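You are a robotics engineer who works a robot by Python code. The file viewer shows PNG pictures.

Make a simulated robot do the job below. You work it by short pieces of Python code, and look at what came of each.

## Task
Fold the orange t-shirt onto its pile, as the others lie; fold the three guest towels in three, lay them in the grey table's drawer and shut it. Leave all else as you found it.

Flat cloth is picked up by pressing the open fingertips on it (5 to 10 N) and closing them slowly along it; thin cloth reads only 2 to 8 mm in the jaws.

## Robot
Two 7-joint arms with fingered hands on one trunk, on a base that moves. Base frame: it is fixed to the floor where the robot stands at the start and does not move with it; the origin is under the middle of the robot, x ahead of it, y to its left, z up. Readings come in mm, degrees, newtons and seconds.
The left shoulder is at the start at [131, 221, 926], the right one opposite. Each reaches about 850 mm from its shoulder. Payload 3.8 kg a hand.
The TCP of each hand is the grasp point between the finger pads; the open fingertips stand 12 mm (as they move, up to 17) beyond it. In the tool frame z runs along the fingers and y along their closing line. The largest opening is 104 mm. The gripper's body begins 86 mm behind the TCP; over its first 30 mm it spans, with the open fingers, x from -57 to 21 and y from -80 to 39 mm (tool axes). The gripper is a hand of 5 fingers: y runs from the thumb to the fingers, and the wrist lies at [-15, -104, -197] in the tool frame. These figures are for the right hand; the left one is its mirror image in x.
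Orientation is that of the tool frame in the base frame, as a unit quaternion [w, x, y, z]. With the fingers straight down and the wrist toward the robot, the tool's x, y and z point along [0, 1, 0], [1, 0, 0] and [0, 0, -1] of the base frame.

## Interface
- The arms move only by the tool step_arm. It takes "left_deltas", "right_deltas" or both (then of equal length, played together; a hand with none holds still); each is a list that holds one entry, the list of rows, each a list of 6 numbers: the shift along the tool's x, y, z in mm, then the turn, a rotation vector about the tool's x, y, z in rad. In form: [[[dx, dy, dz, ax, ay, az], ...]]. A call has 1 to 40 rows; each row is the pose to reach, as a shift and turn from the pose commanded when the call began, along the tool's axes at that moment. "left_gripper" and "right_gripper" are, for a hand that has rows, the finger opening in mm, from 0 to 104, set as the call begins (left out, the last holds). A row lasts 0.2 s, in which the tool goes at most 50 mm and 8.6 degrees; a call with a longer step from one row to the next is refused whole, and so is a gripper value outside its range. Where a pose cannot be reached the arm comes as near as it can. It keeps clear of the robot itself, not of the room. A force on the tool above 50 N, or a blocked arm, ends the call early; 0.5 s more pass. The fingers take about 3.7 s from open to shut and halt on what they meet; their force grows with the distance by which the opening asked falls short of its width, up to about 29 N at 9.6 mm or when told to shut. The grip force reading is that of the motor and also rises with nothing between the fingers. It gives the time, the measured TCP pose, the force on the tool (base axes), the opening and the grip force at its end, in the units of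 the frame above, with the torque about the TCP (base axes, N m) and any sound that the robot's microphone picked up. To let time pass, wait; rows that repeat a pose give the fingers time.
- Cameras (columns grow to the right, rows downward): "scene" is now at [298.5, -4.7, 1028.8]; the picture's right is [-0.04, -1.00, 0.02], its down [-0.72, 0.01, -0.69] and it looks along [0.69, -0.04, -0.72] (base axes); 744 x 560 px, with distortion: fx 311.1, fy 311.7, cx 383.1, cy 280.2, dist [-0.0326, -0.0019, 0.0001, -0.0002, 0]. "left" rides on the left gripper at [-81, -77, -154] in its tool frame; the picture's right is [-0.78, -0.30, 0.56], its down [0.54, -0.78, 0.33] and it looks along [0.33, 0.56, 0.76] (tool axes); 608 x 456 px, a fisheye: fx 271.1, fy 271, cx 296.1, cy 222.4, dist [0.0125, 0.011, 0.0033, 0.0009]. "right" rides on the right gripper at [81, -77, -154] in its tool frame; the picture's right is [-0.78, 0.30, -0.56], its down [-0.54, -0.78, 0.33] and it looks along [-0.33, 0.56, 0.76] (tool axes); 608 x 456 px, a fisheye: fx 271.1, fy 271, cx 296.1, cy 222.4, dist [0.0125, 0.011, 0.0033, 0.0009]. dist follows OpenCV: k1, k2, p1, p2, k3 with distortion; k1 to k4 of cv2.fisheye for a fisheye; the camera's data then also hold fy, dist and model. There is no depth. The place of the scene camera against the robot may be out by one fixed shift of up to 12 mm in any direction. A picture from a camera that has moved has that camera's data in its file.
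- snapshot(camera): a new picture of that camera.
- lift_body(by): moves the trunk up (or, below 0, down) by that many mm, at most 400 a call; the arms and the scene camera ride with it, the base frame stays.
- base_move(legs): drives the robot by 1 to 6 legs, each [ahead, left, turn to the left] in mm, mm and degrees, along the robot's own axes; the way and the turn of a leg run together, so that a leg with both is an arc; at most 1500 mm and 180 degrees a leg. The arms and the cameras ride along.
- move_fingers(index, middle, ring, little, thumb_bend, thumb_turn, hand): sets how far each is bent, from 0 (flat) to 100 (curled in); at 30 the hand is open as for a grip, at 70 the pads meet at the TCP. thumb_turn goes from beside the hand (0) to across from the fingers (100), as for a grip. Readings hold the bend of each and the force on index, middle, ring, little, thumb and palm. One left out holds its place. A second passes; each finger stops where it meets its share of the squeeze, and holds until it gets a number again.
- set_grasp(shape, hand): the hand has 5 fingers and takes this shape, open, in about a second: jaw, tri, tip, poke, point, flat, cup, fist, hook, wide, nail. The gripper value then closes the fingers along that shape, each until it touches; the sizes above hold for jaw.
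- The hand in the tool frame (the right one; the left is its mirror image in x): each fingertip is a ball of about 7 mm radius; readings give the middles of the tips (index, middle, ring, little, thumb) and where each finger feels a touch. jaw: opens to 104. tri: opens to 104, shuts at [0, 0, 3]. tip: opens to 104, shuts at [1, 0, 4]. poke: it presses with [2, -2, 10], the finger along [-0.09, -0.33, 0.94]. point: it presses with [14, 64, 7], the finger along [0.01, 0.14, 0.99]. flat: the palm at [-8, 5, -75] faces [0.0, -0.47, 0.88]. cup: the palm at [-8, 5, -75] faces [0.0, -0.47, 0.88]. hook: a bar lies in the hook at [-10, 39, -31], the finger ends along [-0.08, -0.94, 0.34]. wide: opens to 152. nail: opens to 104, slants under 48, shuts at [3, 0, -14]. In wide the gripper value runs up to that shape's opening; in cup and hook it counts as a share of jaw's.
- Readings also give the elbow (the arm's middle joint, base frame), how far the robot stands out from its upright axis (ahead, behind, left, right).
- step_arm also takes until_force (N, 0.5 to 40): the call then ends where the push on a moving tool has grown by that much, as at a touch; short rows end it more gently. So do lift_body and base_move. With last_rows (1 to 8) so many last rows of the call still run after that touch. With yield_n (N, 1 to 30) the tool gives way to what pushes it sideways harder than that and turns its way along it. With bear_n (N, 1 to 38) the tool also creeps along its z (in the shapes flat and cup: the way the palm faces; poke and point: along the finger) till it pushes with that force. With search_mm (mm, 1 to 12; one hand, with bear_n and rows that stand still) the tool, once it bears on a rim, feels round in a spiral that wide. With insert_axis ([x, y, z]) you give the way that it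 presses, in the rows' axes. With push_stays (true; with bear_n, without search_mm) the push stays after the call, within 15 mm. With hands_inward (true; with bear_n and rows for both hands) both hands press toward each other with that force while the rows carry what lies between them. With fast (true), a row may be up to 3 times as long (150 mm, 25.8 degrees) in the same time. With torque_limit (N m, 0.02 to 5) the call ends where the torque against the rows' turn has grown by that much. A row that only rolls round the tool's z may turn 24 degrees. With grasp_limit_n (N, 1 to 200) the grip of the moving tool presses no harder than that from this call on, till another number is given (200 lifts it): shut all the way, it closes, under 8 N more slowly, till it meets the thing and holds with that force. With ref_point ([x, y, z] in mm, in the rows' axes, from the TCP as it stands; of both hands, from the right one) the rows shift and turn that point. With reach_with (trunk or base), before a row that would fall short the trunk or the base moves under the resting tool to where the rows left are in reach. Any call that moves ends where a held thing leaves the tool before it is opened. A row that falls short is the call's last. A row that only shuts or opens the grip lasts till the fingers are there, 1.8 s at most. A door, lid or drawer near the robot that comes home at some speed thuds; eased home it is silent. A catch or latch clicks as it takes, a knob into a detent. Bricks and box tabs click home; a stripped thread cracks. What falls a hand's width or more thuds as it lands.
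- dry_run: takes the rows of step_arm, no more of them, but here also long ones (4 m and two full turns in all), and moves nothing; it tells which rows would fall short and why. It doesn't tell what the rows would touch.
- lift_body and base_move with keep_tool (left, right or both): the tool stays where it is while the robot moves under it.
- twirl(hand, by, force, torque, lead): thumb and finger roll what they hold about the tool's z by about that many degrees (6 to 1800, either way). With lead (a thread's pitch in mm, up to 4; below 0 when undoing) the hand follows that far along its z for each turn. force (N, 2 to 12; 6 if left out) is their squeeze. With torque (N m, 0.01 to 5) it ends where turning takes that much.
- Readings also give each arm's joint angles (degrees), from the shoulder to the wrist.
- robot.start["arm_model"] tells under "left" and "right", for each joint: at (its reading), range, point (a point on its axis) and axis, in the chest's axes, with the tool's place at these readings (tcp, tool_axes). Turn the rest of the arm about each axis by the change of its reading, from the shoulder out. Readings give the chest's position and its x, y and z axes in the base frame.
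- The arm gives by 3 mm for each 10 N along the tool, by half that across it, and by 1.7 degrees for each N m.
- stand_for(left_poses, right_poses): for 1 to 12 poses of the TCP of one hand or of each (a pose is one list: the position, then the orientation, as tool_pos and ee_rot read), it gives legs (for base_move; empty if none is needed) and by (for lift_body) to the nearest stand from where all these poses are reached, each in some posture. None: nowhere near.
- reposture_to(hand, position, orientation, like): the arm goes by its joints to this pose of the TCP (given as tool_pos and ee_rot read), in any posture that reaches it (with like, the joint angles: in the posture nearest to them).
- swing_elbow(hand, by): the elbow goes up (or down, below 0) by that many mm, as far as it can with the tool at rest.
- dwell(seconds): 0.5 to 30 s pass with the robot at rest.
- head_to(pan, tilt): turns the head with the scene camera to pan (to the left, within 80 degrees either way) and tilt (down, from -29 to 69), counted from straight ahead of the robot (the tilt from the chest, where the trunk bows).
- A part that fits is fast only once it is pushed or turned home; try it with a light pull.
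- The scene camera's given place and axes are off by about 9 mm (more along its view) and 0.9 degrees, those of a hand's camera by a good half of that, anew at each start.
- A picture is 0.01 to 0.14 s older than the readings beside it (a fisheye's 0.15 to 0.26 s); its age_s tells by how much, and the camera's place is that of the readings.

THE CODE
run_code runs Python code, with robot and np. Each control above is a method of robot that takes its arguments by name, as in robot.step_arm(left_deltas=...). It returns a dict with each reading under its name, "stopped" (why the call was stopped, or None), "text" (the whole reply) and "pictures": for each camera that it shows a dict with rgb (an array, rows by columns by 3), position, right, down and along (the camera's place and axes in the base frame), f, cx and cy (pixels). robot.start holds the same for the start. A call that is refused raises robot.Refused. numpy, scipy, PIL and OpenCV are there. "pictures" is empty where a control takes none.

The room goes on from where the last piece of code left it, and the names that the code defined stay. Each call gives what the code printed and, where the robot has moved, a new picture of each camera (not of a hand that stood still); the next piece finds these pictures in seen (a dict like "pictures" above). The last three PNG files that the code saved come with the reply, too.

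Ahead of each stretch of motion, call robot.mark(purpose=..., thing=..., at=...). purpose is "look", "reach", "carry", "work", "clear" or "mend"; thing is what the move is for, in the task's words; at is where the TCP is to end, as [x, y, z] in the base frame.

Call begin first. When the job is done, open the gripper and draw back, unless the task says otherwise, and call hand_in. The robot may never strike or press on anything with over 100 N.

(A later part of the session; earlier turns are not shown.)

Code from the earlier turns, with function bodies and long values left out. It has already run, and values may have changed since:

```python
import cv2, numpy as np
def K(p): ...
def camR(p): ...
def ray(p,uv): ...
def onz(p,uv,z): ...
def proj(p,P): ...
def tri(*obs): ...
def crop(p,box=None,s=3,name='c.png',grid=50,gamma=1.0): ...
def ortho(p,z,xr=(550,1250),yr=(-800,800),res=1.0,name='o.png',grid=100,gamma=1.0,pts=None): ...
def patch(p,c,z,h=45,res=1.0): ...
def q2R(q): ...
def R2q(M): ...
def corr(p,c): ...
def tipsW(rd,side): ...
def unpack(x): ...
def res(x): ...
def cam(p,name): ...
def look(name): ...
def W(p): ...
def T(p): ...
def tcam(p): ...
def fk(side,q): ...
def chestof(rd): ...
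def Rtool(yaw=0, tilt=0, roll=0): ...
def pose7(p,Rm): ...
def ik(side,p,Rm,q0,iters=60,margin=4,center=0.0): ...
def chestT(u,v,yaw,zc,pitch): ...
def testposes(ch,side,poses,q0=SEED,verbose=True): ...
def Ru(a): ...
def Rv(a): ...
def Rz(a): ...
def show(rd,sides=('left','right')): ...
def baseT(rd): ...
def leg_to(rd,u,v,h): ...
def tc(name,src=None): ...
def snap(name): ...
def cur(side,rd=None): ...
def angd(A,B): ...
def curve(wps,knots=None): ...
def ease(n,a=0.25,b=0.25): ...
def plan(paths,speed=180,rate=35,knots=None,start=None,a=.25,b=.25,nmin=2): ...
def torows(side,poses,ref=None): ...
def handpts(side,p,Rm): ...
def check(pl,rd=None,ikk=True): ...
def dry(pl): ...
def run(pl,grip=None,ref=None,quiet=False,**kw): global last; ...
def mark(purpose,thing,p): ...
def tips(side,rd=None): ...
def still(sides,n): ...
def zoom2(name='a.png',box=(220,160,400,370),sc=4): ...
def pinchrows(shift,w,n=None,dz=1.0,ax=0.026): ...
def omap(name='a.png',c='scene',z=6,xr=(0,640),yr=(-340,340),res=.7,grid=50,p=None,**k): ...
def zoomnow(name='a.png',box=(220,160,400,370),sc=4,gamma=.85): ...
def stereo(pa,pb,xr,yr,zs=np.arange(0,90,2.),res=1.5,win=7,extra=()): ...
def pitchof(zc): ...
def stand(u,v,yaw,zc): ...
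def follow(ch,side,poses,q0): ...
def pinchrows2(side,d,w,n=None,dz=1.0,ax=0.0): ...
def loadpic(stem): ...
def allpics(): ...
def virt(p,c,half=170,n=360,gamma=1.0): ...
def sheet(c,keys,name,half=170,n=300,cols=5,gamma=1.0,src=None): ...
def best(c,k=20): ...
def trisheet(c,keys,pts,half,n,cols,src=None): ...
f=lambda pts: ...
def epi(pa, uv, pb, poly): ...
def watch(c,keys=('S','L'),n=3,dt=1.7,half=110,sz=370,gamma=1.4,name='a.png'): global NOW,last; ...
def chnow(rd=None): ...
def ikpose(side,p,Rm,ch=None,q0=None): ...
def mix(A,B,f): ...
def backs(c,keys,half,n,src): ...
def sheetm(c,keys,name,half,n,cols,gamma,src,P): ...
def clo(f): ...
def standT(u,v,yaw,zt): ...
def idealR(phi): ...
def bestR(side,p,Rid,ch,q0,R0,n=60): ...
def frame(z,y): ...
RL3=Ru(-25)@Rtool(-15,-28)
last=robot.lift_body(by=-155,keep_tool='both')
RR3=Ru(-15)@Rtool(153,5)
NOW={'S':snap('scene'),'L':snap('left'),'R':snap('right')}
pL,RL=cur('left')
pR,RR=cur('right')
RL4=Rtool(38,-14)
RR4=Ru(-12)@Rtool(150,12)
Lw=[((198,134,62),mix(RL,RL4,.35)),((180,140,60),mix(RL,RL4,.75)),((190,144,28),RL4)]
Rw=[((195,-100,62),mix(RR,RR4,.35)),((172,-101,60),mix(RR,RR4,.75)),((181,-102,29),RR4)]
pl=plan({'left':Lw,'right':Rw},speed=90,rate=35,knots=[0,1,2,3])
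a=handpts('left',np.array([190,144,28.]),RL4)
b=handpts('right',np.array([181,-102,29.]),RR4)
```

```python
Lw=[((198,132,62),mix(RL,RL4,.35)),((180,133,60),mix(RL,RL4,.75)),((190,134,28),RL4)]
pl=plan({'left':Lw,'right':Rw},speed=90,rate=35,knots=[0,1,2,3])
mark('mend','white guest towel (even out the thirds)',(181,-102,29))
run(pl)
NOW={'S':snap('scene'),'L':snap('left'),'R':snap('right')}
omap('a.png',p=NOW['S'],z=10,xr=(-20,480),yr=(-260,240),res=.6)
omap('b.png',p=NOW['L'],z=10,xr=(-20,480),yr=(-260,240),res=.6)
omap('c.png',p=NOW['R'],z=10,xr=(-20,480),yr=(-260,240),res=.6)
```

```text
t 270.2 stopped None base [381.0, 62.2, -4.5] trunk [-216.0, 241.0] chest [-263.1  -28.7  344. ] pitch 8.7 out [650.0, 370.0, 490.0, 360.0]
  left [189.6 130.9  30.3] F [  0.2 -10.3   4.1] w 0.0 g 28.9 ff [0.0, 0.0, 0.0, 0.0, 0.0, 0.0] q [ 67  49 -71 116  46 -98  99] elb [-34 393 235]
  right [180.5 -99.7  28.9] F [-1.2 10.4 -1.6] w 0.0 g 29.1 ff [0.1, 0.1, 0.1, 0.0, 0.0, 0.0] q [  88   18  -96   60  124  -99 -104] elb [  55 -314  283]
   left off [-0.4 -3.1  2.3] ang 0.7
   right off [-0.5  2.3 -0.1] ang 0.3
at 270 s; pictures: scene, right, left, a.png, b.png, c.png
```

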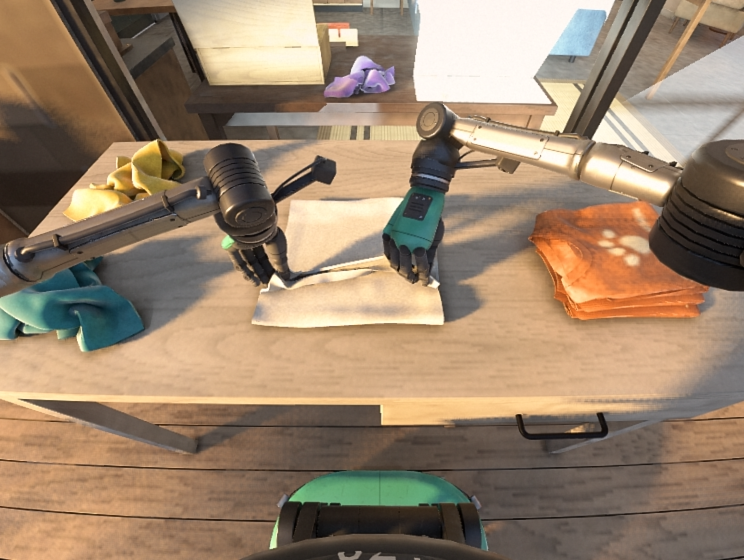

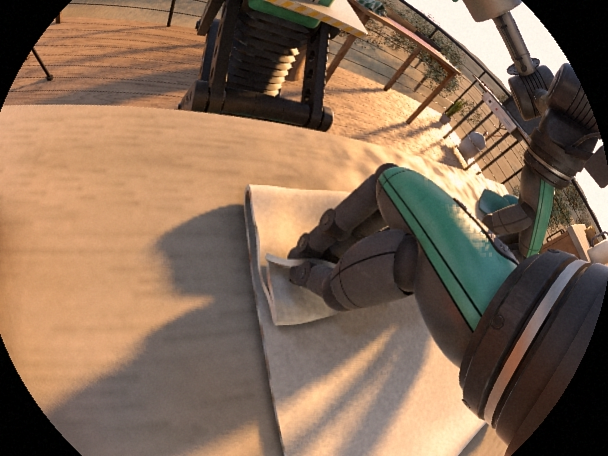

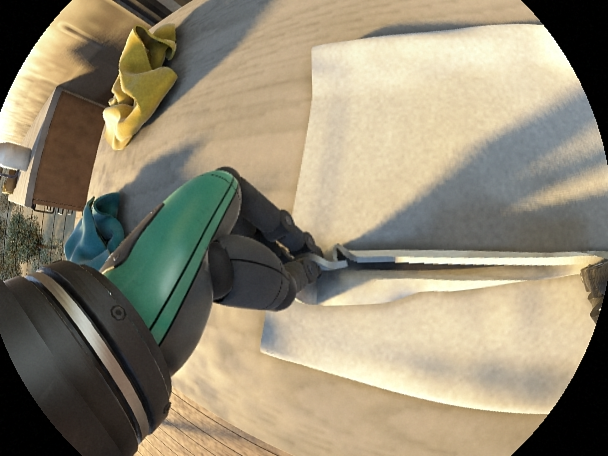

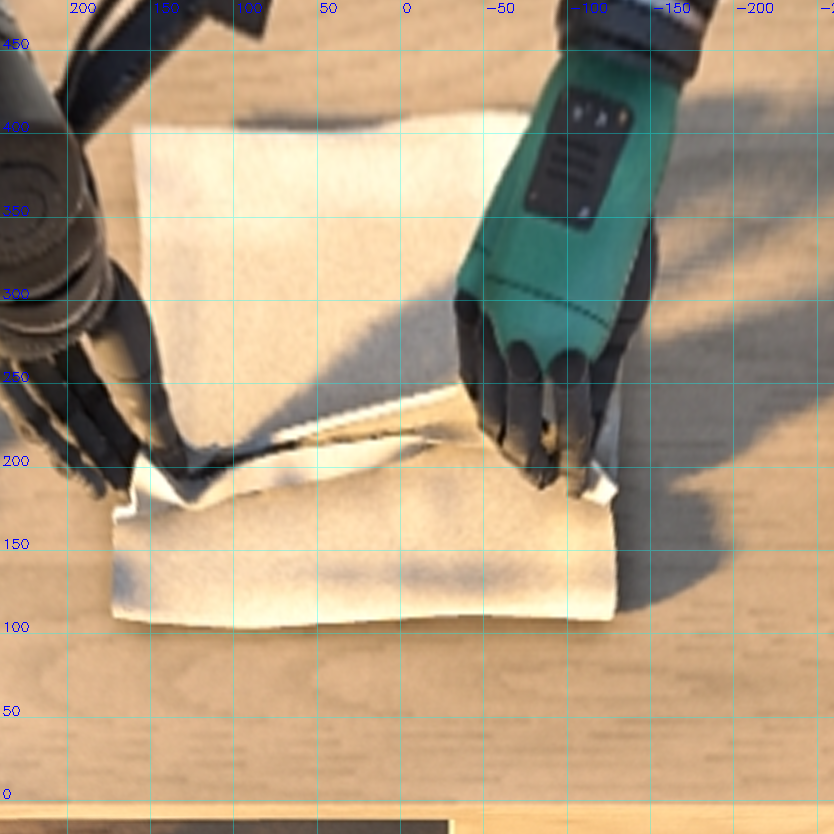

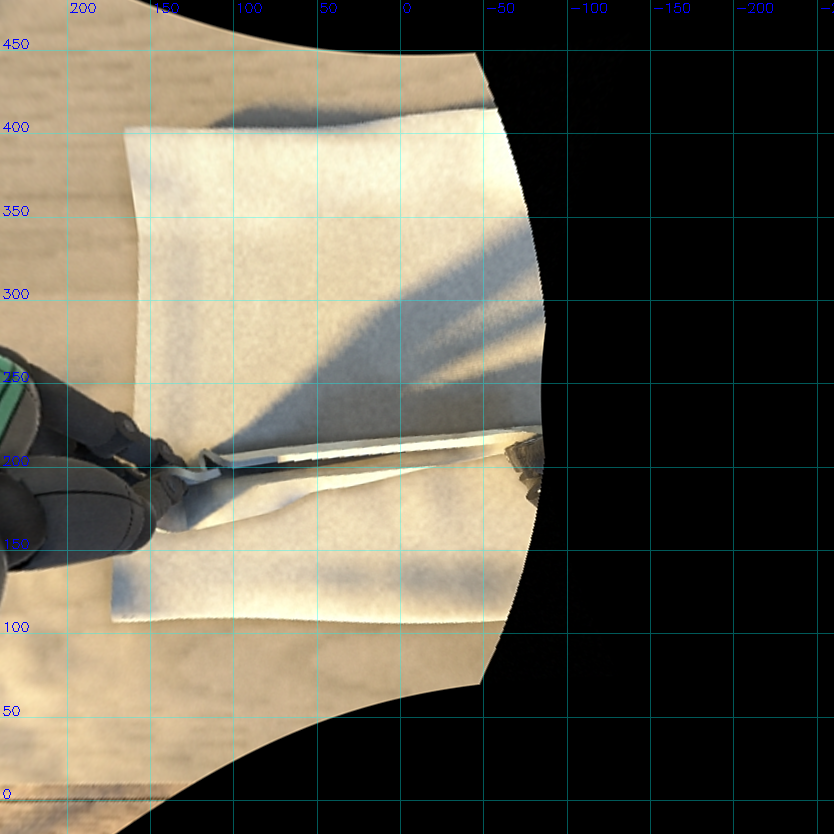

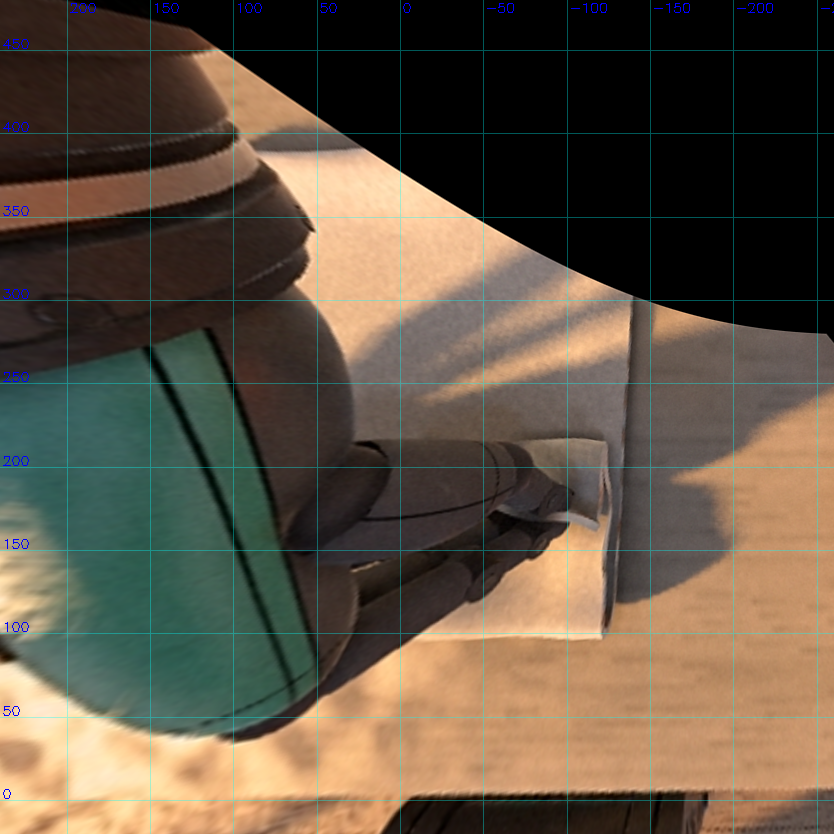

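```python
pL,RL=cur('left');pR,RR=cur('right')
RLa=Ru(-28)@Rtool(0,-27);RRa=Ru(-22)@Rtool(158,0)
RL5=Ru(-20)@Rtool(0,-30);RR5=Ru(-14)@Rtool(152,12)
Lw=[((140,128,100),mix(RL,RLa,.55)),((66,126,146),RLa),((70,128,122),RLa),((118,130,76),mix(RLa,RL5,.5)),((166,130,33),RL5)]
Rw=[((136,-100,100),mix(RR,RRa,.55)),((64,-100,146),RRa),((68,-99,122),RRa),((116,-98,76),mix(RRa,RR5,.5)),((166,-99,32),RR5)]
pl=plan({'left':Lw,'right':Rw},speed=115,rate=35,knots=[0,90,190,240,310,380],a=.12,b=.15)
check(pl);dry(pl)
```

```text
left rows 22 body zmin 26 ikerr 0 elbow zmin 237 qend [ 61  60 -62 109  81 -71  44]
right rows 22 body zmin 74 ikerr 0 elbow zmin 286 qend [  89   18  -97   63  124 -100 -102]
every row is in reach
left fingertips at the last pose, as now bent (base frame): [[838.0, 180.0, 825.0], [833.0, 201.0, 824.0], [836.0, 215.0, 820.0], [844.0, 233.0, 826.0], [832.0, 187.0, 831.0]]
right fingertips at the last pose, as now bent (base frame): [[812.0, -50.0, 829.0], [824.0, -36.0, 823.0], [834.0, -23.0, 824.0], [842.0, -5.0, 832.0], [824.0, -51.0, 827.0]]
at 270 s; pictures: scene
```

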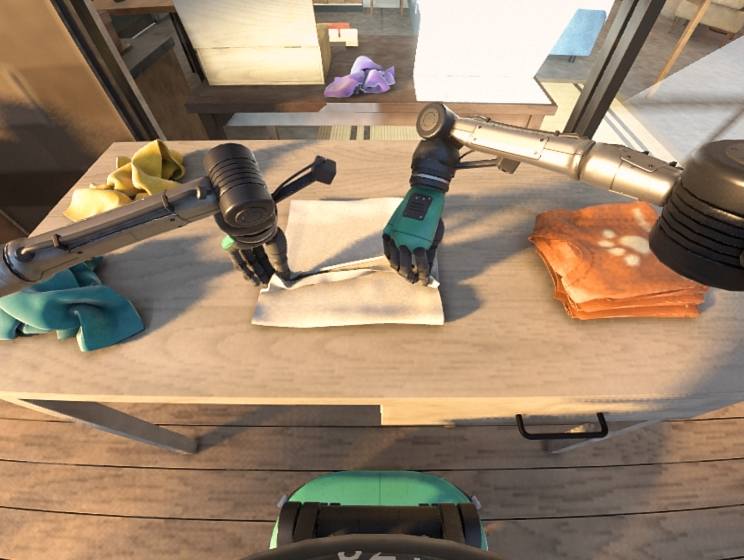

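```python
RL5=Ru(-20)@Rtool(0,-26)
Lw=[((140,124,100),mix(RL,RLa,.55)),((66,123,146),RLa),((70,125,122),RLa),((118,127,76),mix(RLa,RL5,.5)),((166,127,33),RL5)]
Rw=[((136,-98,100),mix(RR,RRa,.55)),((64,-98,146),RRa),((68,-97,122),RRa),((116,-96,76),mix(RRa,RR5,.5)),((166,-96,32),RR5)]
pl=plan({'left':Lw,'right':Rw},speed=115,rate=35,knots=[0,90,190,240,310,380],a=.12,b=.15)
mark('mend','white guest towel (lay the first fold at a third)',(166,-98,32))
run(pl)
def three(xr=(-20,480),yr=(-260,240),z=10,res=.6):
    global NOW
    NOW={'S':snap('scene'),'L':snap('left'),'R':snap('right')}
    for k,nm in zip('SLR','abc'): omap(nm+'.png',p=NOW[k],z=z,xr=xr,yr=yr,res=res)
three()
```

```text
t 274.9 stopped None base [381.0, 62.2, -4.5] trunk [-216.0, 241.0] chest [-262.7  -28.5  344.1] pitch 8.7 out [640.0, 370.0, 540.0, 360.0]
  left [166.1 130.   30.7] F [ 0.5 -3.3  0.6] w 0.0 g 28.8 ff [0.0, 0.1, 0.0, 0.0, 0.0, 0.0] q [ 60  62 -63 112  77 -68  48] elb [-86 437 250]
  right [166.1 -98.9  31.6] F [-1.   3.  -0.6] w 0.0 g 29.4 ff [0.0, 0.0, 0.0, 0.1, 0.1, 0.1] q [  89   18  -97   64  124 -100 -102] elb [  55 -317  286]
   left off [ 0.1  3.  -2.3] ang 0.7
   right off [ 0.1 -2.9 -0.4] ang 0.4
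at 275 s; pictures: scene, right, left, a.png, b.png, c.png
```

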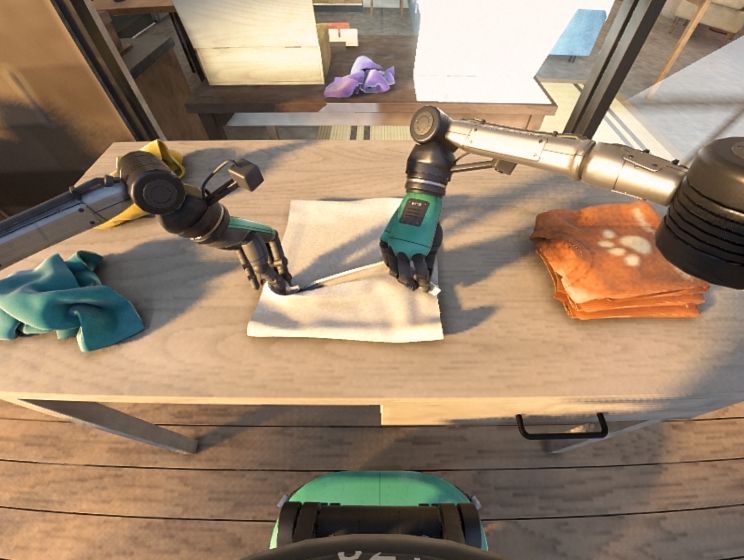

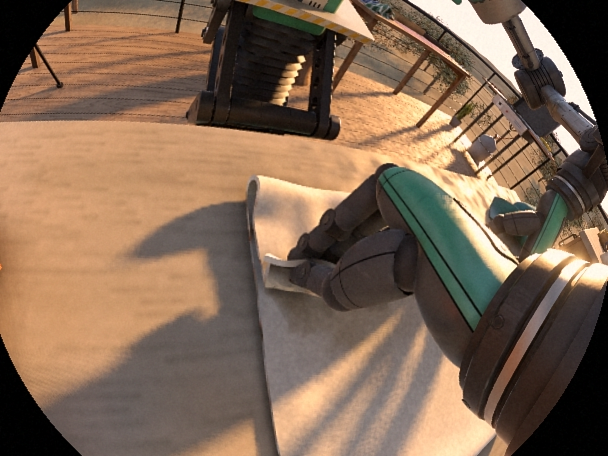

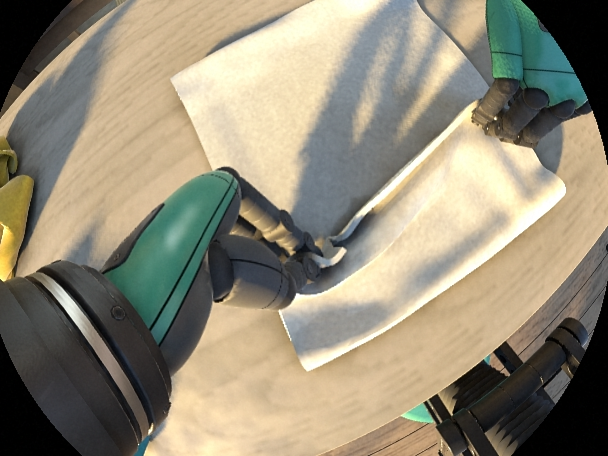

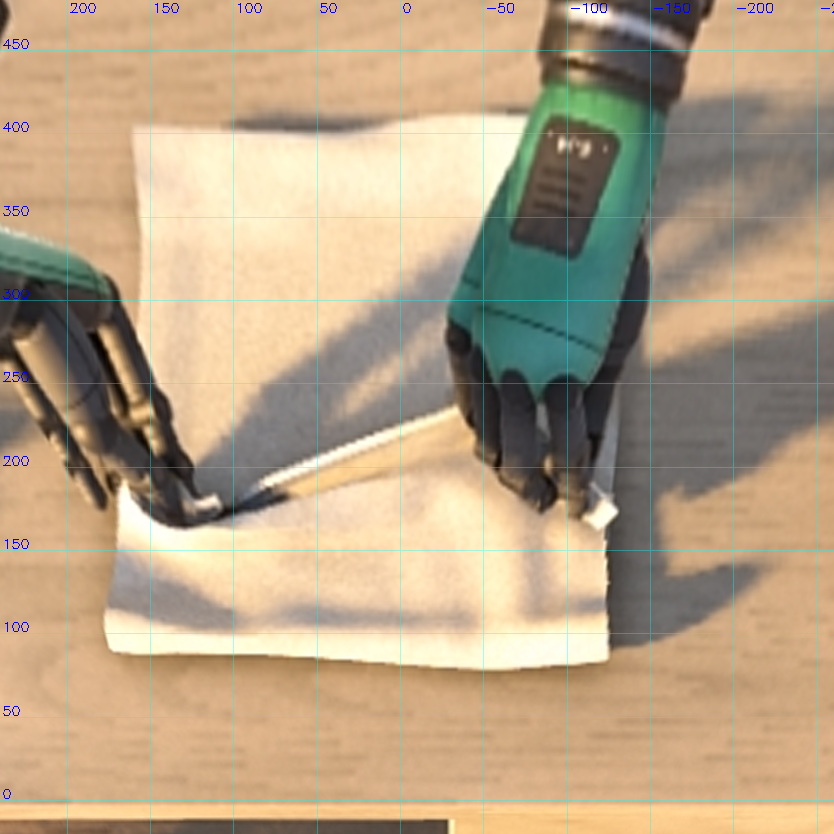

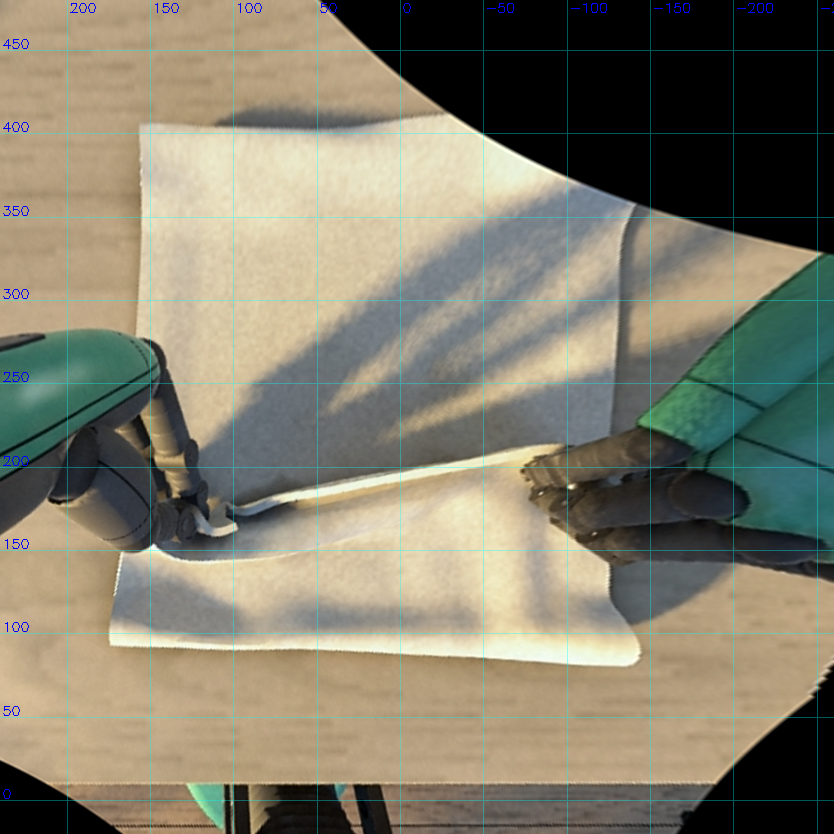

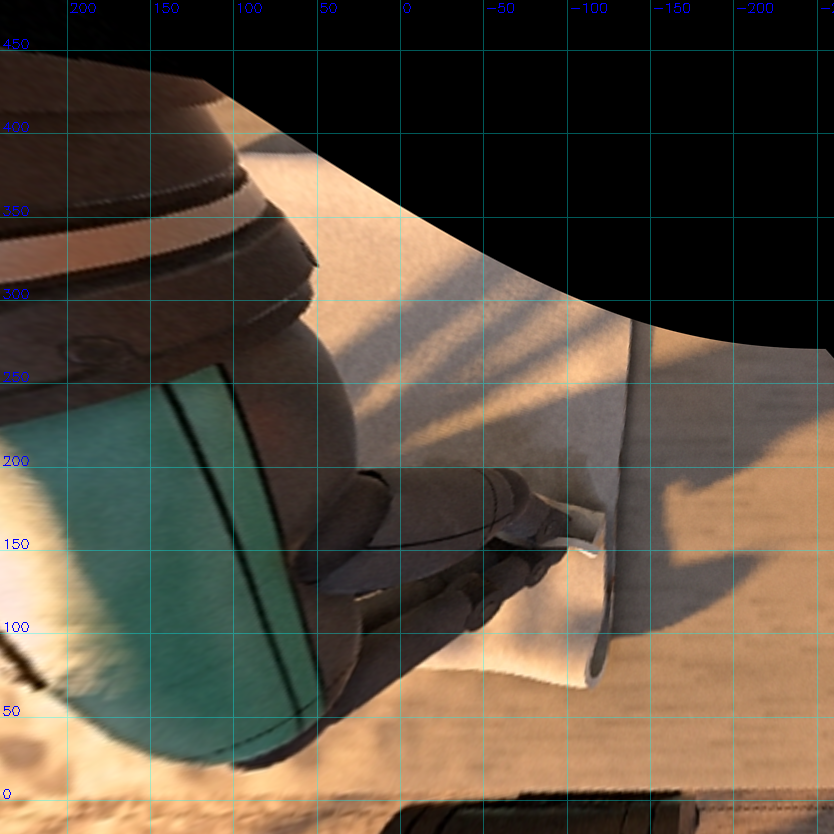

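```python
pL,RL=cur('left');pR,RR=cur('right')
RLb=Ru(-6)@Rtool(12,2);RRb=Ru(-6)@Rtool(148,0)
Lw=[((184,137,27),mix(RL,RLb,.8)),((240,156,23),RLb),((280,150,85),Rtool(-10,8))]
Rw=[((183,-105,26),mix(RR,RRb,.8)),((238,-112,24),RRb),((280,-120,85),Rtool(105,0))]
pl=plan({'left':Lw,'right':Rw},speed=100,rate=40,knots=[0,1.5,2.6,4],a=.1,b=.15)
check(pl);dry(pl)
for ub in (-278,-310,-350):
    ch=standT(ub,-24,-.5,343);o=''
    for (u,yw,tl) in [(390,20,0),(390,20,10),(105,20,0),(105,20,20),(105,35,10),(105,35,25),(105,50,25)]:
        o+=' (%d,%d,%d): %.0f %.0f'%(u,yw,tl,ikpose('left',(u,140,20),Rtool(-yw,tl),ch,[50,60,-60,110,80,-60,40])[0],ikpose('right',(u,-110,20),Rtool(yw,tl),ch,[50,60,-60,110,80,-60,40])[0])
    print(ub,o)
```

```text
left rows 18 body zmin 31 ikerr 0 elbow zmin 237 qend [ 68  60 -67 116  41 -60  51]
right rows 18 body zmin 66 ikerr 0 elbow zmin 286 qend [ 93  31 -91  66 123 -74 -77]
every row is in reach
left fingertips at the last pose, as now bent (base frame): [[955.0, 191.0, 879.0], [951.0, 211.0, 881.0], [956.0, 226.0, 883.0], [958.0, 241.0, 897.0], [948.0, 197.0, 883.0]]
right fingertips at the last pose, as now bent (base frame): [[923.0, -71.0, 881.0], [942.0, -69.0, 880.0], [958.0, -67.0, 884.0], [973.0, -64.0, 897.0], [931.0, -80.0, 882.0]]
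-278  (390,20,0): 0 0 (390,20,10): 0 0 (105,20,0): 0 0 (105,20,20): 20 8 (105,35,10): 0 0 (105,35,25): 0 0 (105,50,25): 0 0
-310  (390,20,0): 0 0 (390,20,10): 0 0 (105,20,0): 0 0 (105,20,20): 0 0 (105,35,10): 0 0 (105,35,25): 0 0 (105,50,25): 0 0
-350  (390,20,0): 0 0 (390,20,10): 0 0 (105,20,0): 0 0 (105,20,20): 0 0 (105,35,10): 0 0 (105,35,25): 0 0 (105,50,25): 0 0
at 275 s; pictures: scene
```

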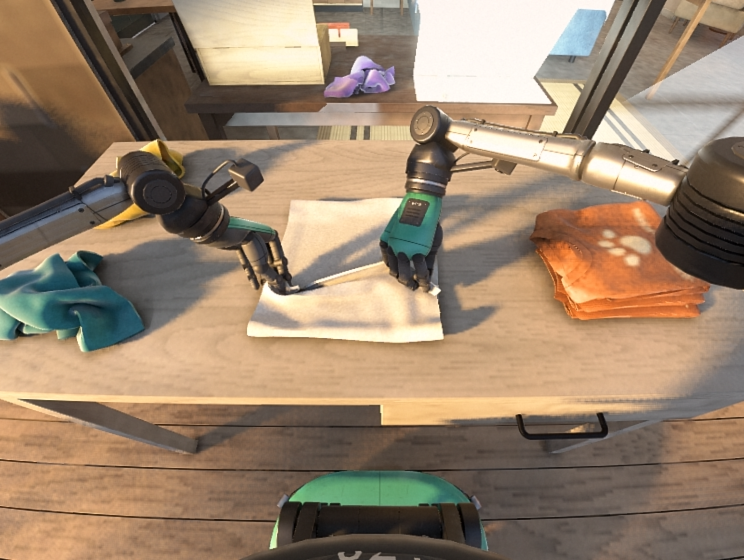

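```python
mark('clear','white guest towel (let the flap lie)',(280,-120,85))
run(pl,grip={'left':42,'right':42})
three()
```

```text
t 279.6 stopped None base [381.0, 62.2, -4.5] trunk [-216.0, 241.0] chest [-262.5  -28.6  343.4] pitch 8.8 out [650.0, 370.0, 540.0, 420.0]
  left [279.6 151.8  85. ] F [-0.3  0.2 -0.1] w 43.5 g 0.0 ff [0.0, 0.0, 0.0, 0.1, 0.0, 0.0] q [ 67  60 -66 116  41 -61  51] elb [-69 431 260]
  right [ 279.8 -120.9   85.2] F [-0.2 -0.  -0.1] w 43.7 g 0.0 ff [0.0, 0.0, 0.0, 0.0, 0.0, 0.1] q [ 93  32 -90  68 123 -74 -77] elb [  35 -383  311]
   left off [-0.4  1.8  0. ] ang 0.4
   right off [-0.2 -0.9  0.2] ang 0.5
at 280 s; pictures: scene, right, left, a.png, b.png, c.png
```

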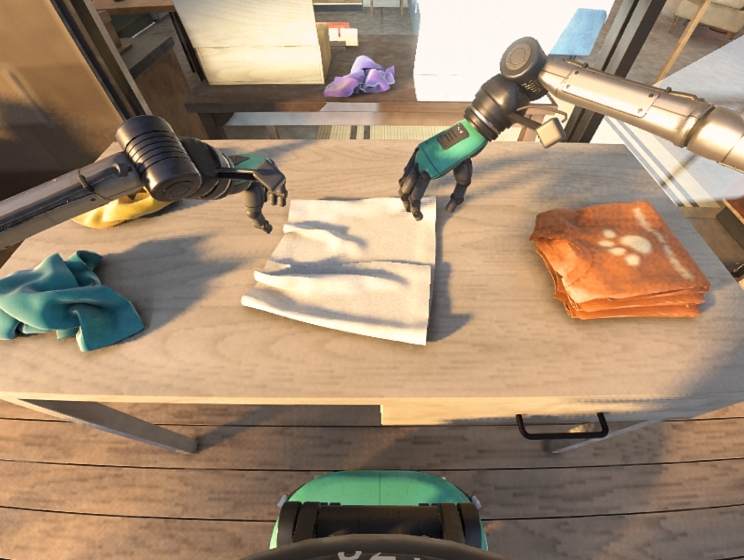

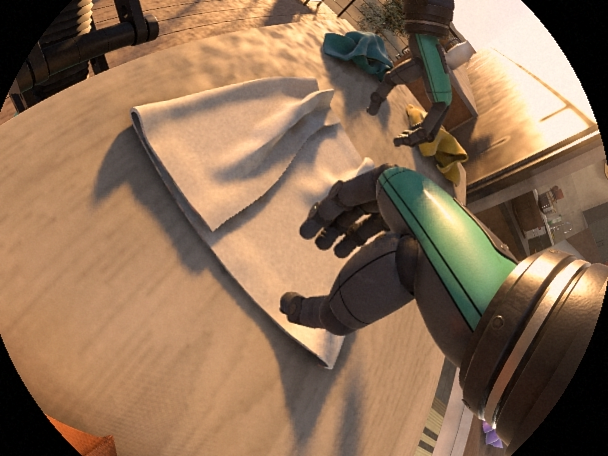

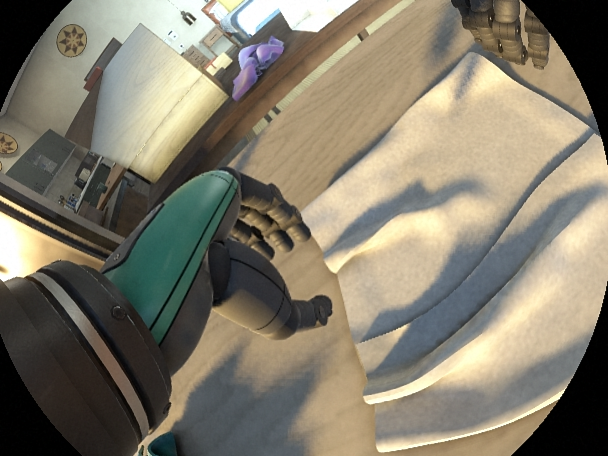

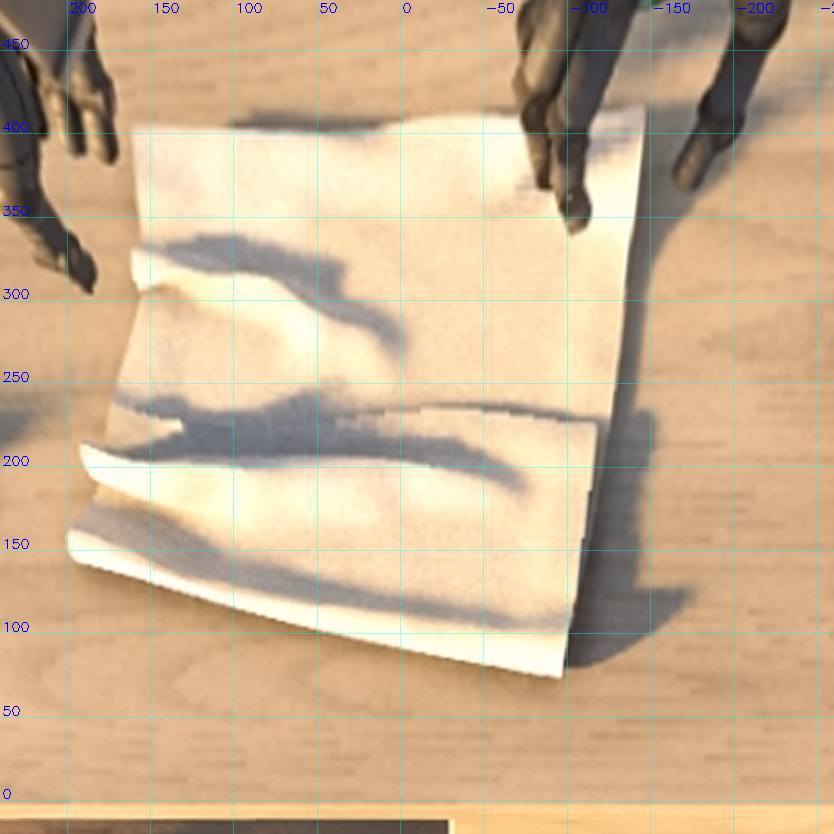

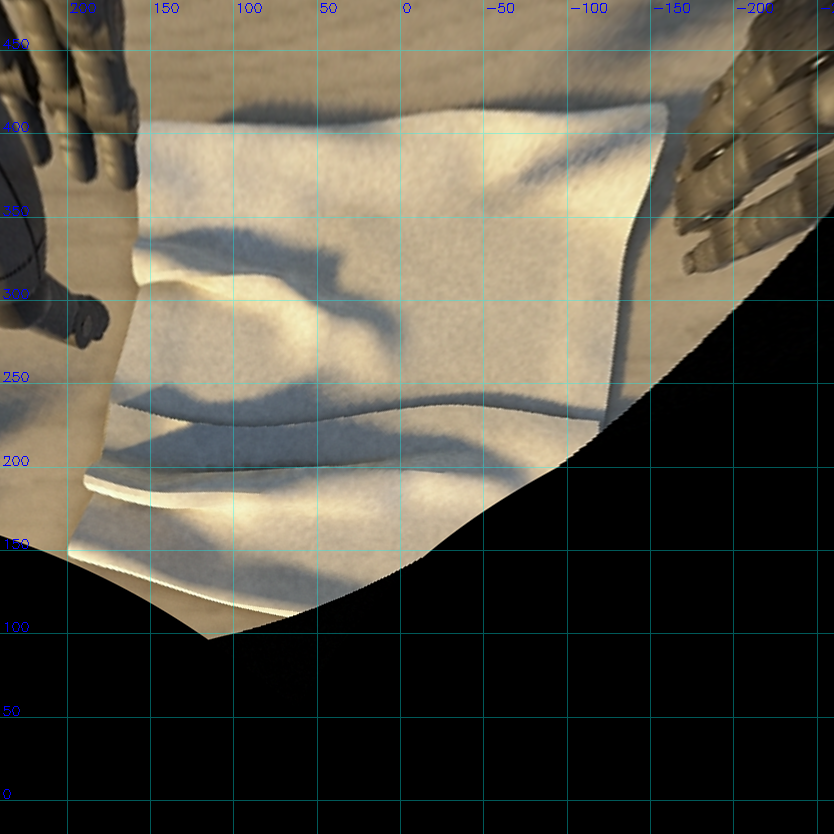

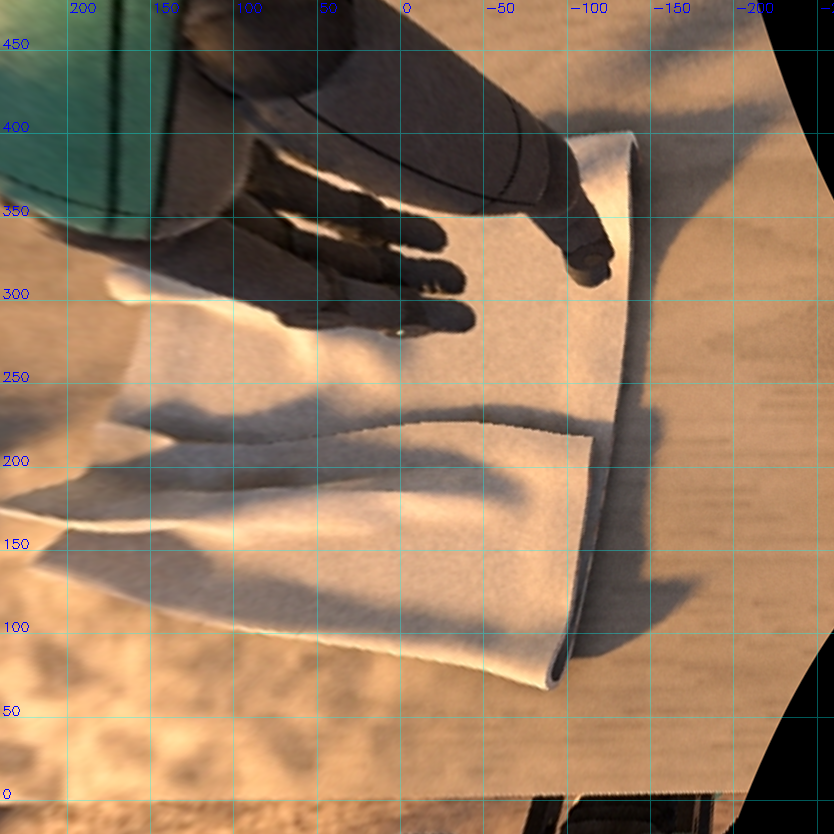

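```python
crop(NOW['R'],(260,290,380,400),7,'a.png',gamma=.9)
crop(NOW['L'],(290,180,500,456),4,'b.png',gamma=1.2)
crop(NOW['R'],(110,60,390,260),4,'c.png',gamma=1.0)
```

```text
at 280 s; pictures: a.png, b.png, c.png
```

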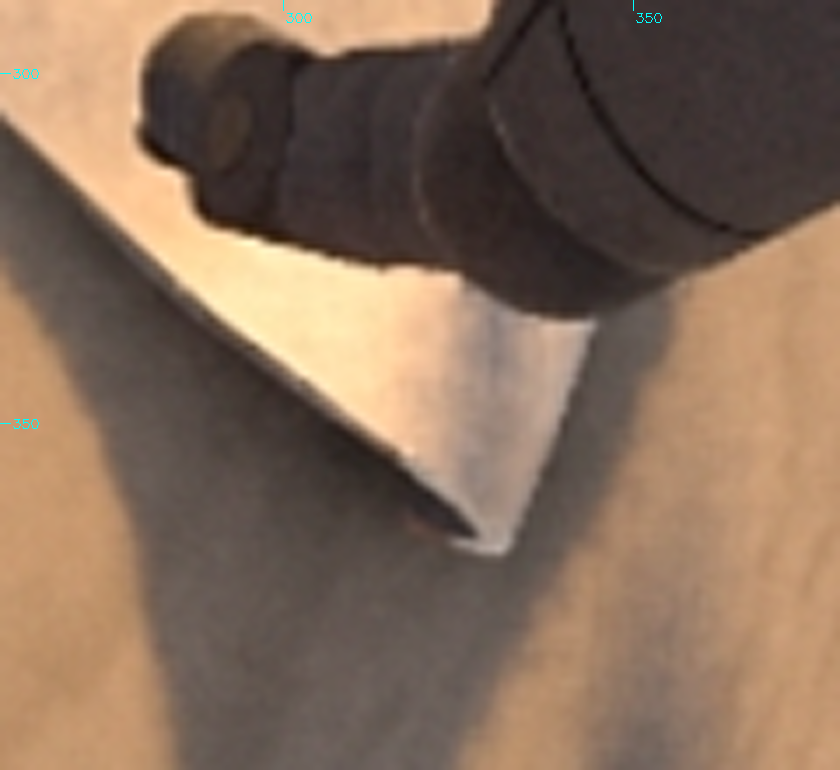

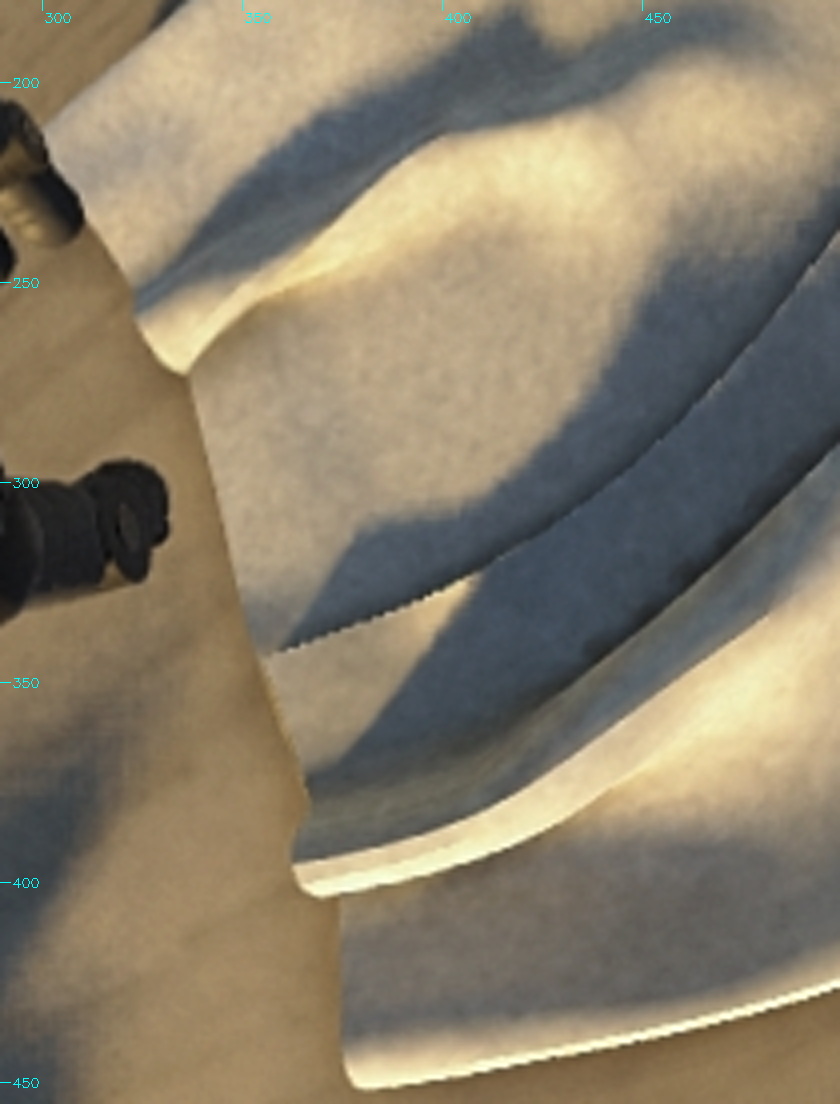

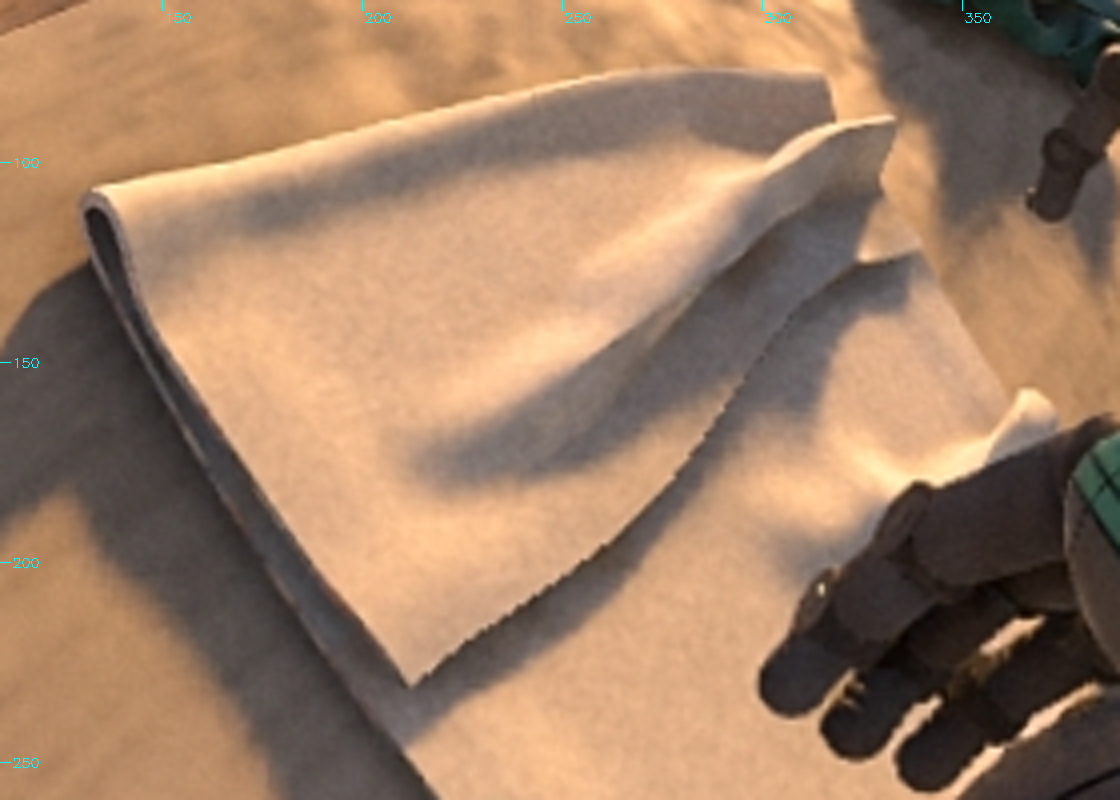

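```python
Rp=Rtool(-14,-14)
ft=np.array(last['left_fingertips']);print(ft)
off=(Rp@ft.T).T;print(off)
tgt=np.array([162,160,0.])   # middle fingertip
P=np.r_[tgt[:2]-off[1,:2],38]
print(P,P+off)
pl=plan({'left':[((200,160,85),mix(cur('left')[1],Rp,.6)),(P+[3,0,22],Rp),(P,Rp)]},speed=150)
check(pl);dry(pl)
```

```text
[[ -7.2  28.1   4.4]
 [ 11.6  28.6   4.4]
 [ 27.3  29.3  -0.4]
 [ 41.7  30.5 -12.2]
 [ -0.1 -29.2   3.2]]
[[ 23.7 -13.3 -11.1]
 [ 28.7   4.8 -11.2]
 [ 34.3  19.6  -6.7]
 [ 41.7  32.6   4.5]
 [-28.3   6.9   4. ]]
[133.3 155.2  38. ] [[157.  141.9  26.9]
 [162.  160.   26.8]
 [167.6 174.8  31.3]
 [175.  187.8  42.5]
 [105.  162.1  42. ]]
left rows 9 body zmin 71 ikerr 0 elbow zmin 262 qend [ 65  69 -70 130  56 -73  49]
every row is in reach
left fingertips at the last pose, as now bent (base frame): [[827.0, 199.0, 826.0], [833.0, 215.0, 826.0], [839.0, 231.0, 830.0], [848.0, 243.0, 841.0], [776.0, 222.0, 841.0]]
at 280 s; pictures: scene
```

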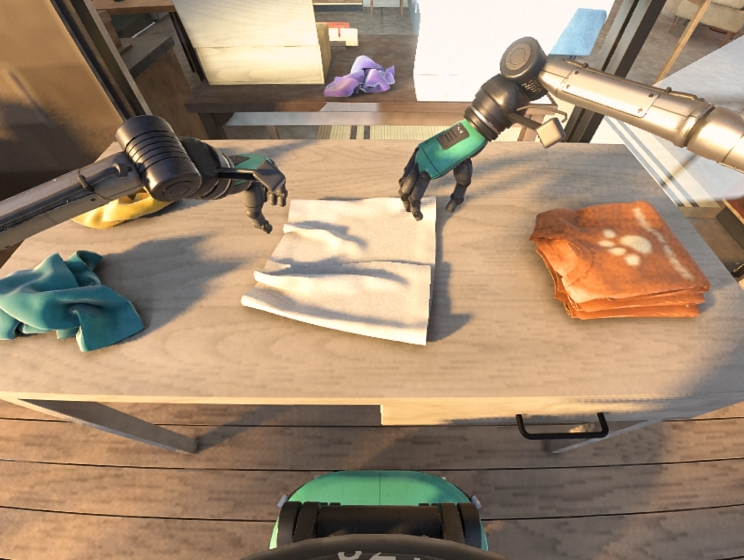

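```python
Rp=Rtool(-19,-11);off=(Rp@ft.T).T
P=np.r_[np.array([157,160.])-off[1,:2],31]
print(ikpose('left',P+[-52,-20,-10],Rp))
pl=plan({'left':[((190,160,88),mix(cur('left')[1],Rp,.6)),(P+[0,0,28],Rp),(P,Rp)]},speed=150)
mark('mend','white guest towel (draw out the ridges)',P+[-52,-20,-10])
run(pl)
last=robot.step_arm(**still(['left'],4),bear_n=3);show(last,['left'])
print(tips('left'))
```

```text
(np.float64(3.396405741497508), array([ 57.6,  73.6, -71.4, 141. ,  46.4, -68.8,  52.8]), array([-129.2,  463.2,  272.5]))
t 282.0 stopped None base [381.0, 62.2, -4.5] trunk [-216.0, 241.0] chest [-262.1  -28.5  342.5] pitch 8.8 out [650.0, 370.0, 560.0, 420.0]
  left [127.5 158.   30.7] F [-0.1 -0.   0.2] w 43.5 g 0.1 ff [0.1, 0.0, 0.0, 0.0, 0.0, 0.0] q [ 64  72 -72 133  54 -66  45] elb [-119  461  278]
   left off [ 0.   0.1 -0.3] ang 0.2
t 283.3 stopped None base [381.1, 62.2, -4.5] trunk [-216.0, 241.0] chest [-262.1  -28.6  342.5] pitch 8.8 out [650.0, 370.0, 560.0, 420.0]
  left [126.2 157.8  27.2] F [0.5 0.4 1.9] w 42.4 g 0.0 ff [0.0, 0.0, 0.0, 0.0, 0.1, 0.1] q [ 63  72 -72 133  53 -66  46] elb [-119  461  277]
[[149.2 142.3  17.6]
 [155.2 159.6  17.9]
 [162.4 174.2  22.1]
 [170.3 186.7  33.5]
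 [ 98.5 167.2  29.5]]
at 283 s; pictures: scene, left
```

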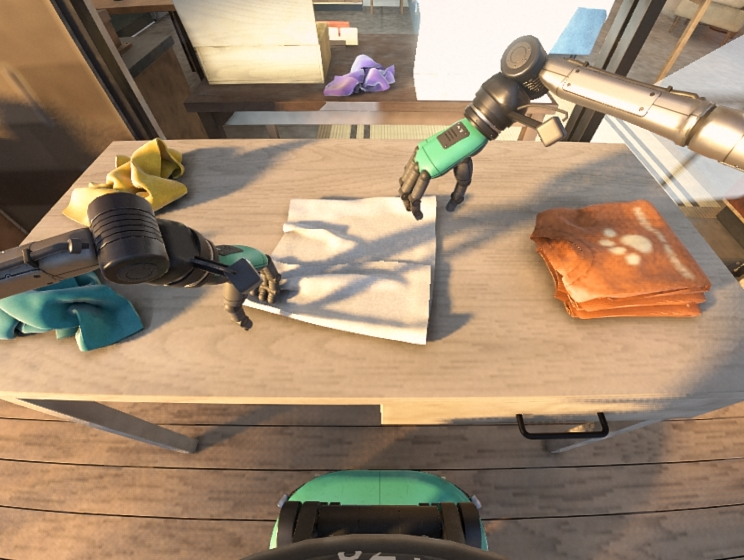

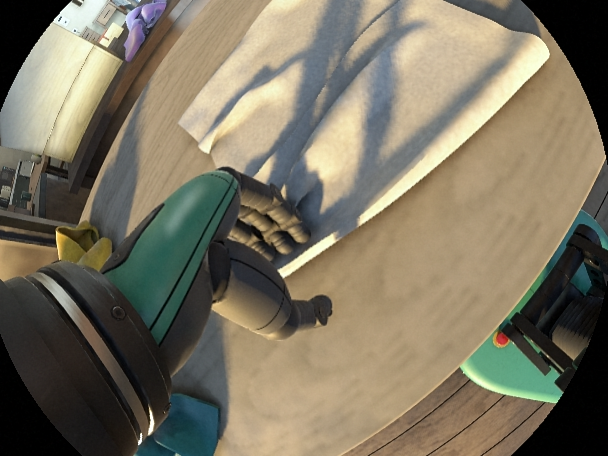

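```python
p,Rm=cur('left')
pl=plan({'left':[(p+[-54,-21,0],Rm)]},speed=55)
run(pl,bear_n=3)
three()
```

```text
t 285.2 stopped None base [381.0, 62.2, -4.5] trunk [-216.0, 241.0] chest [-262.   -28.5  342.5] pitch 8.8 out [650.0, 370.0, 560.0, 420.0]
  left [ 72.8 136.5  27.6] F [0.7 0.2 0.8] w 42.4 g 0.1 ff [0.0, 0.1, 0.0, 0.0, 0.0, 0.1] q [ 60  74 -73 143  47 -69  54] elb [-130  465  278]
   left off [ 0.6 -0.3  0.4] ang 0.2
at 285 s; pictures: scene, left, a.png, b.png, c.png
```

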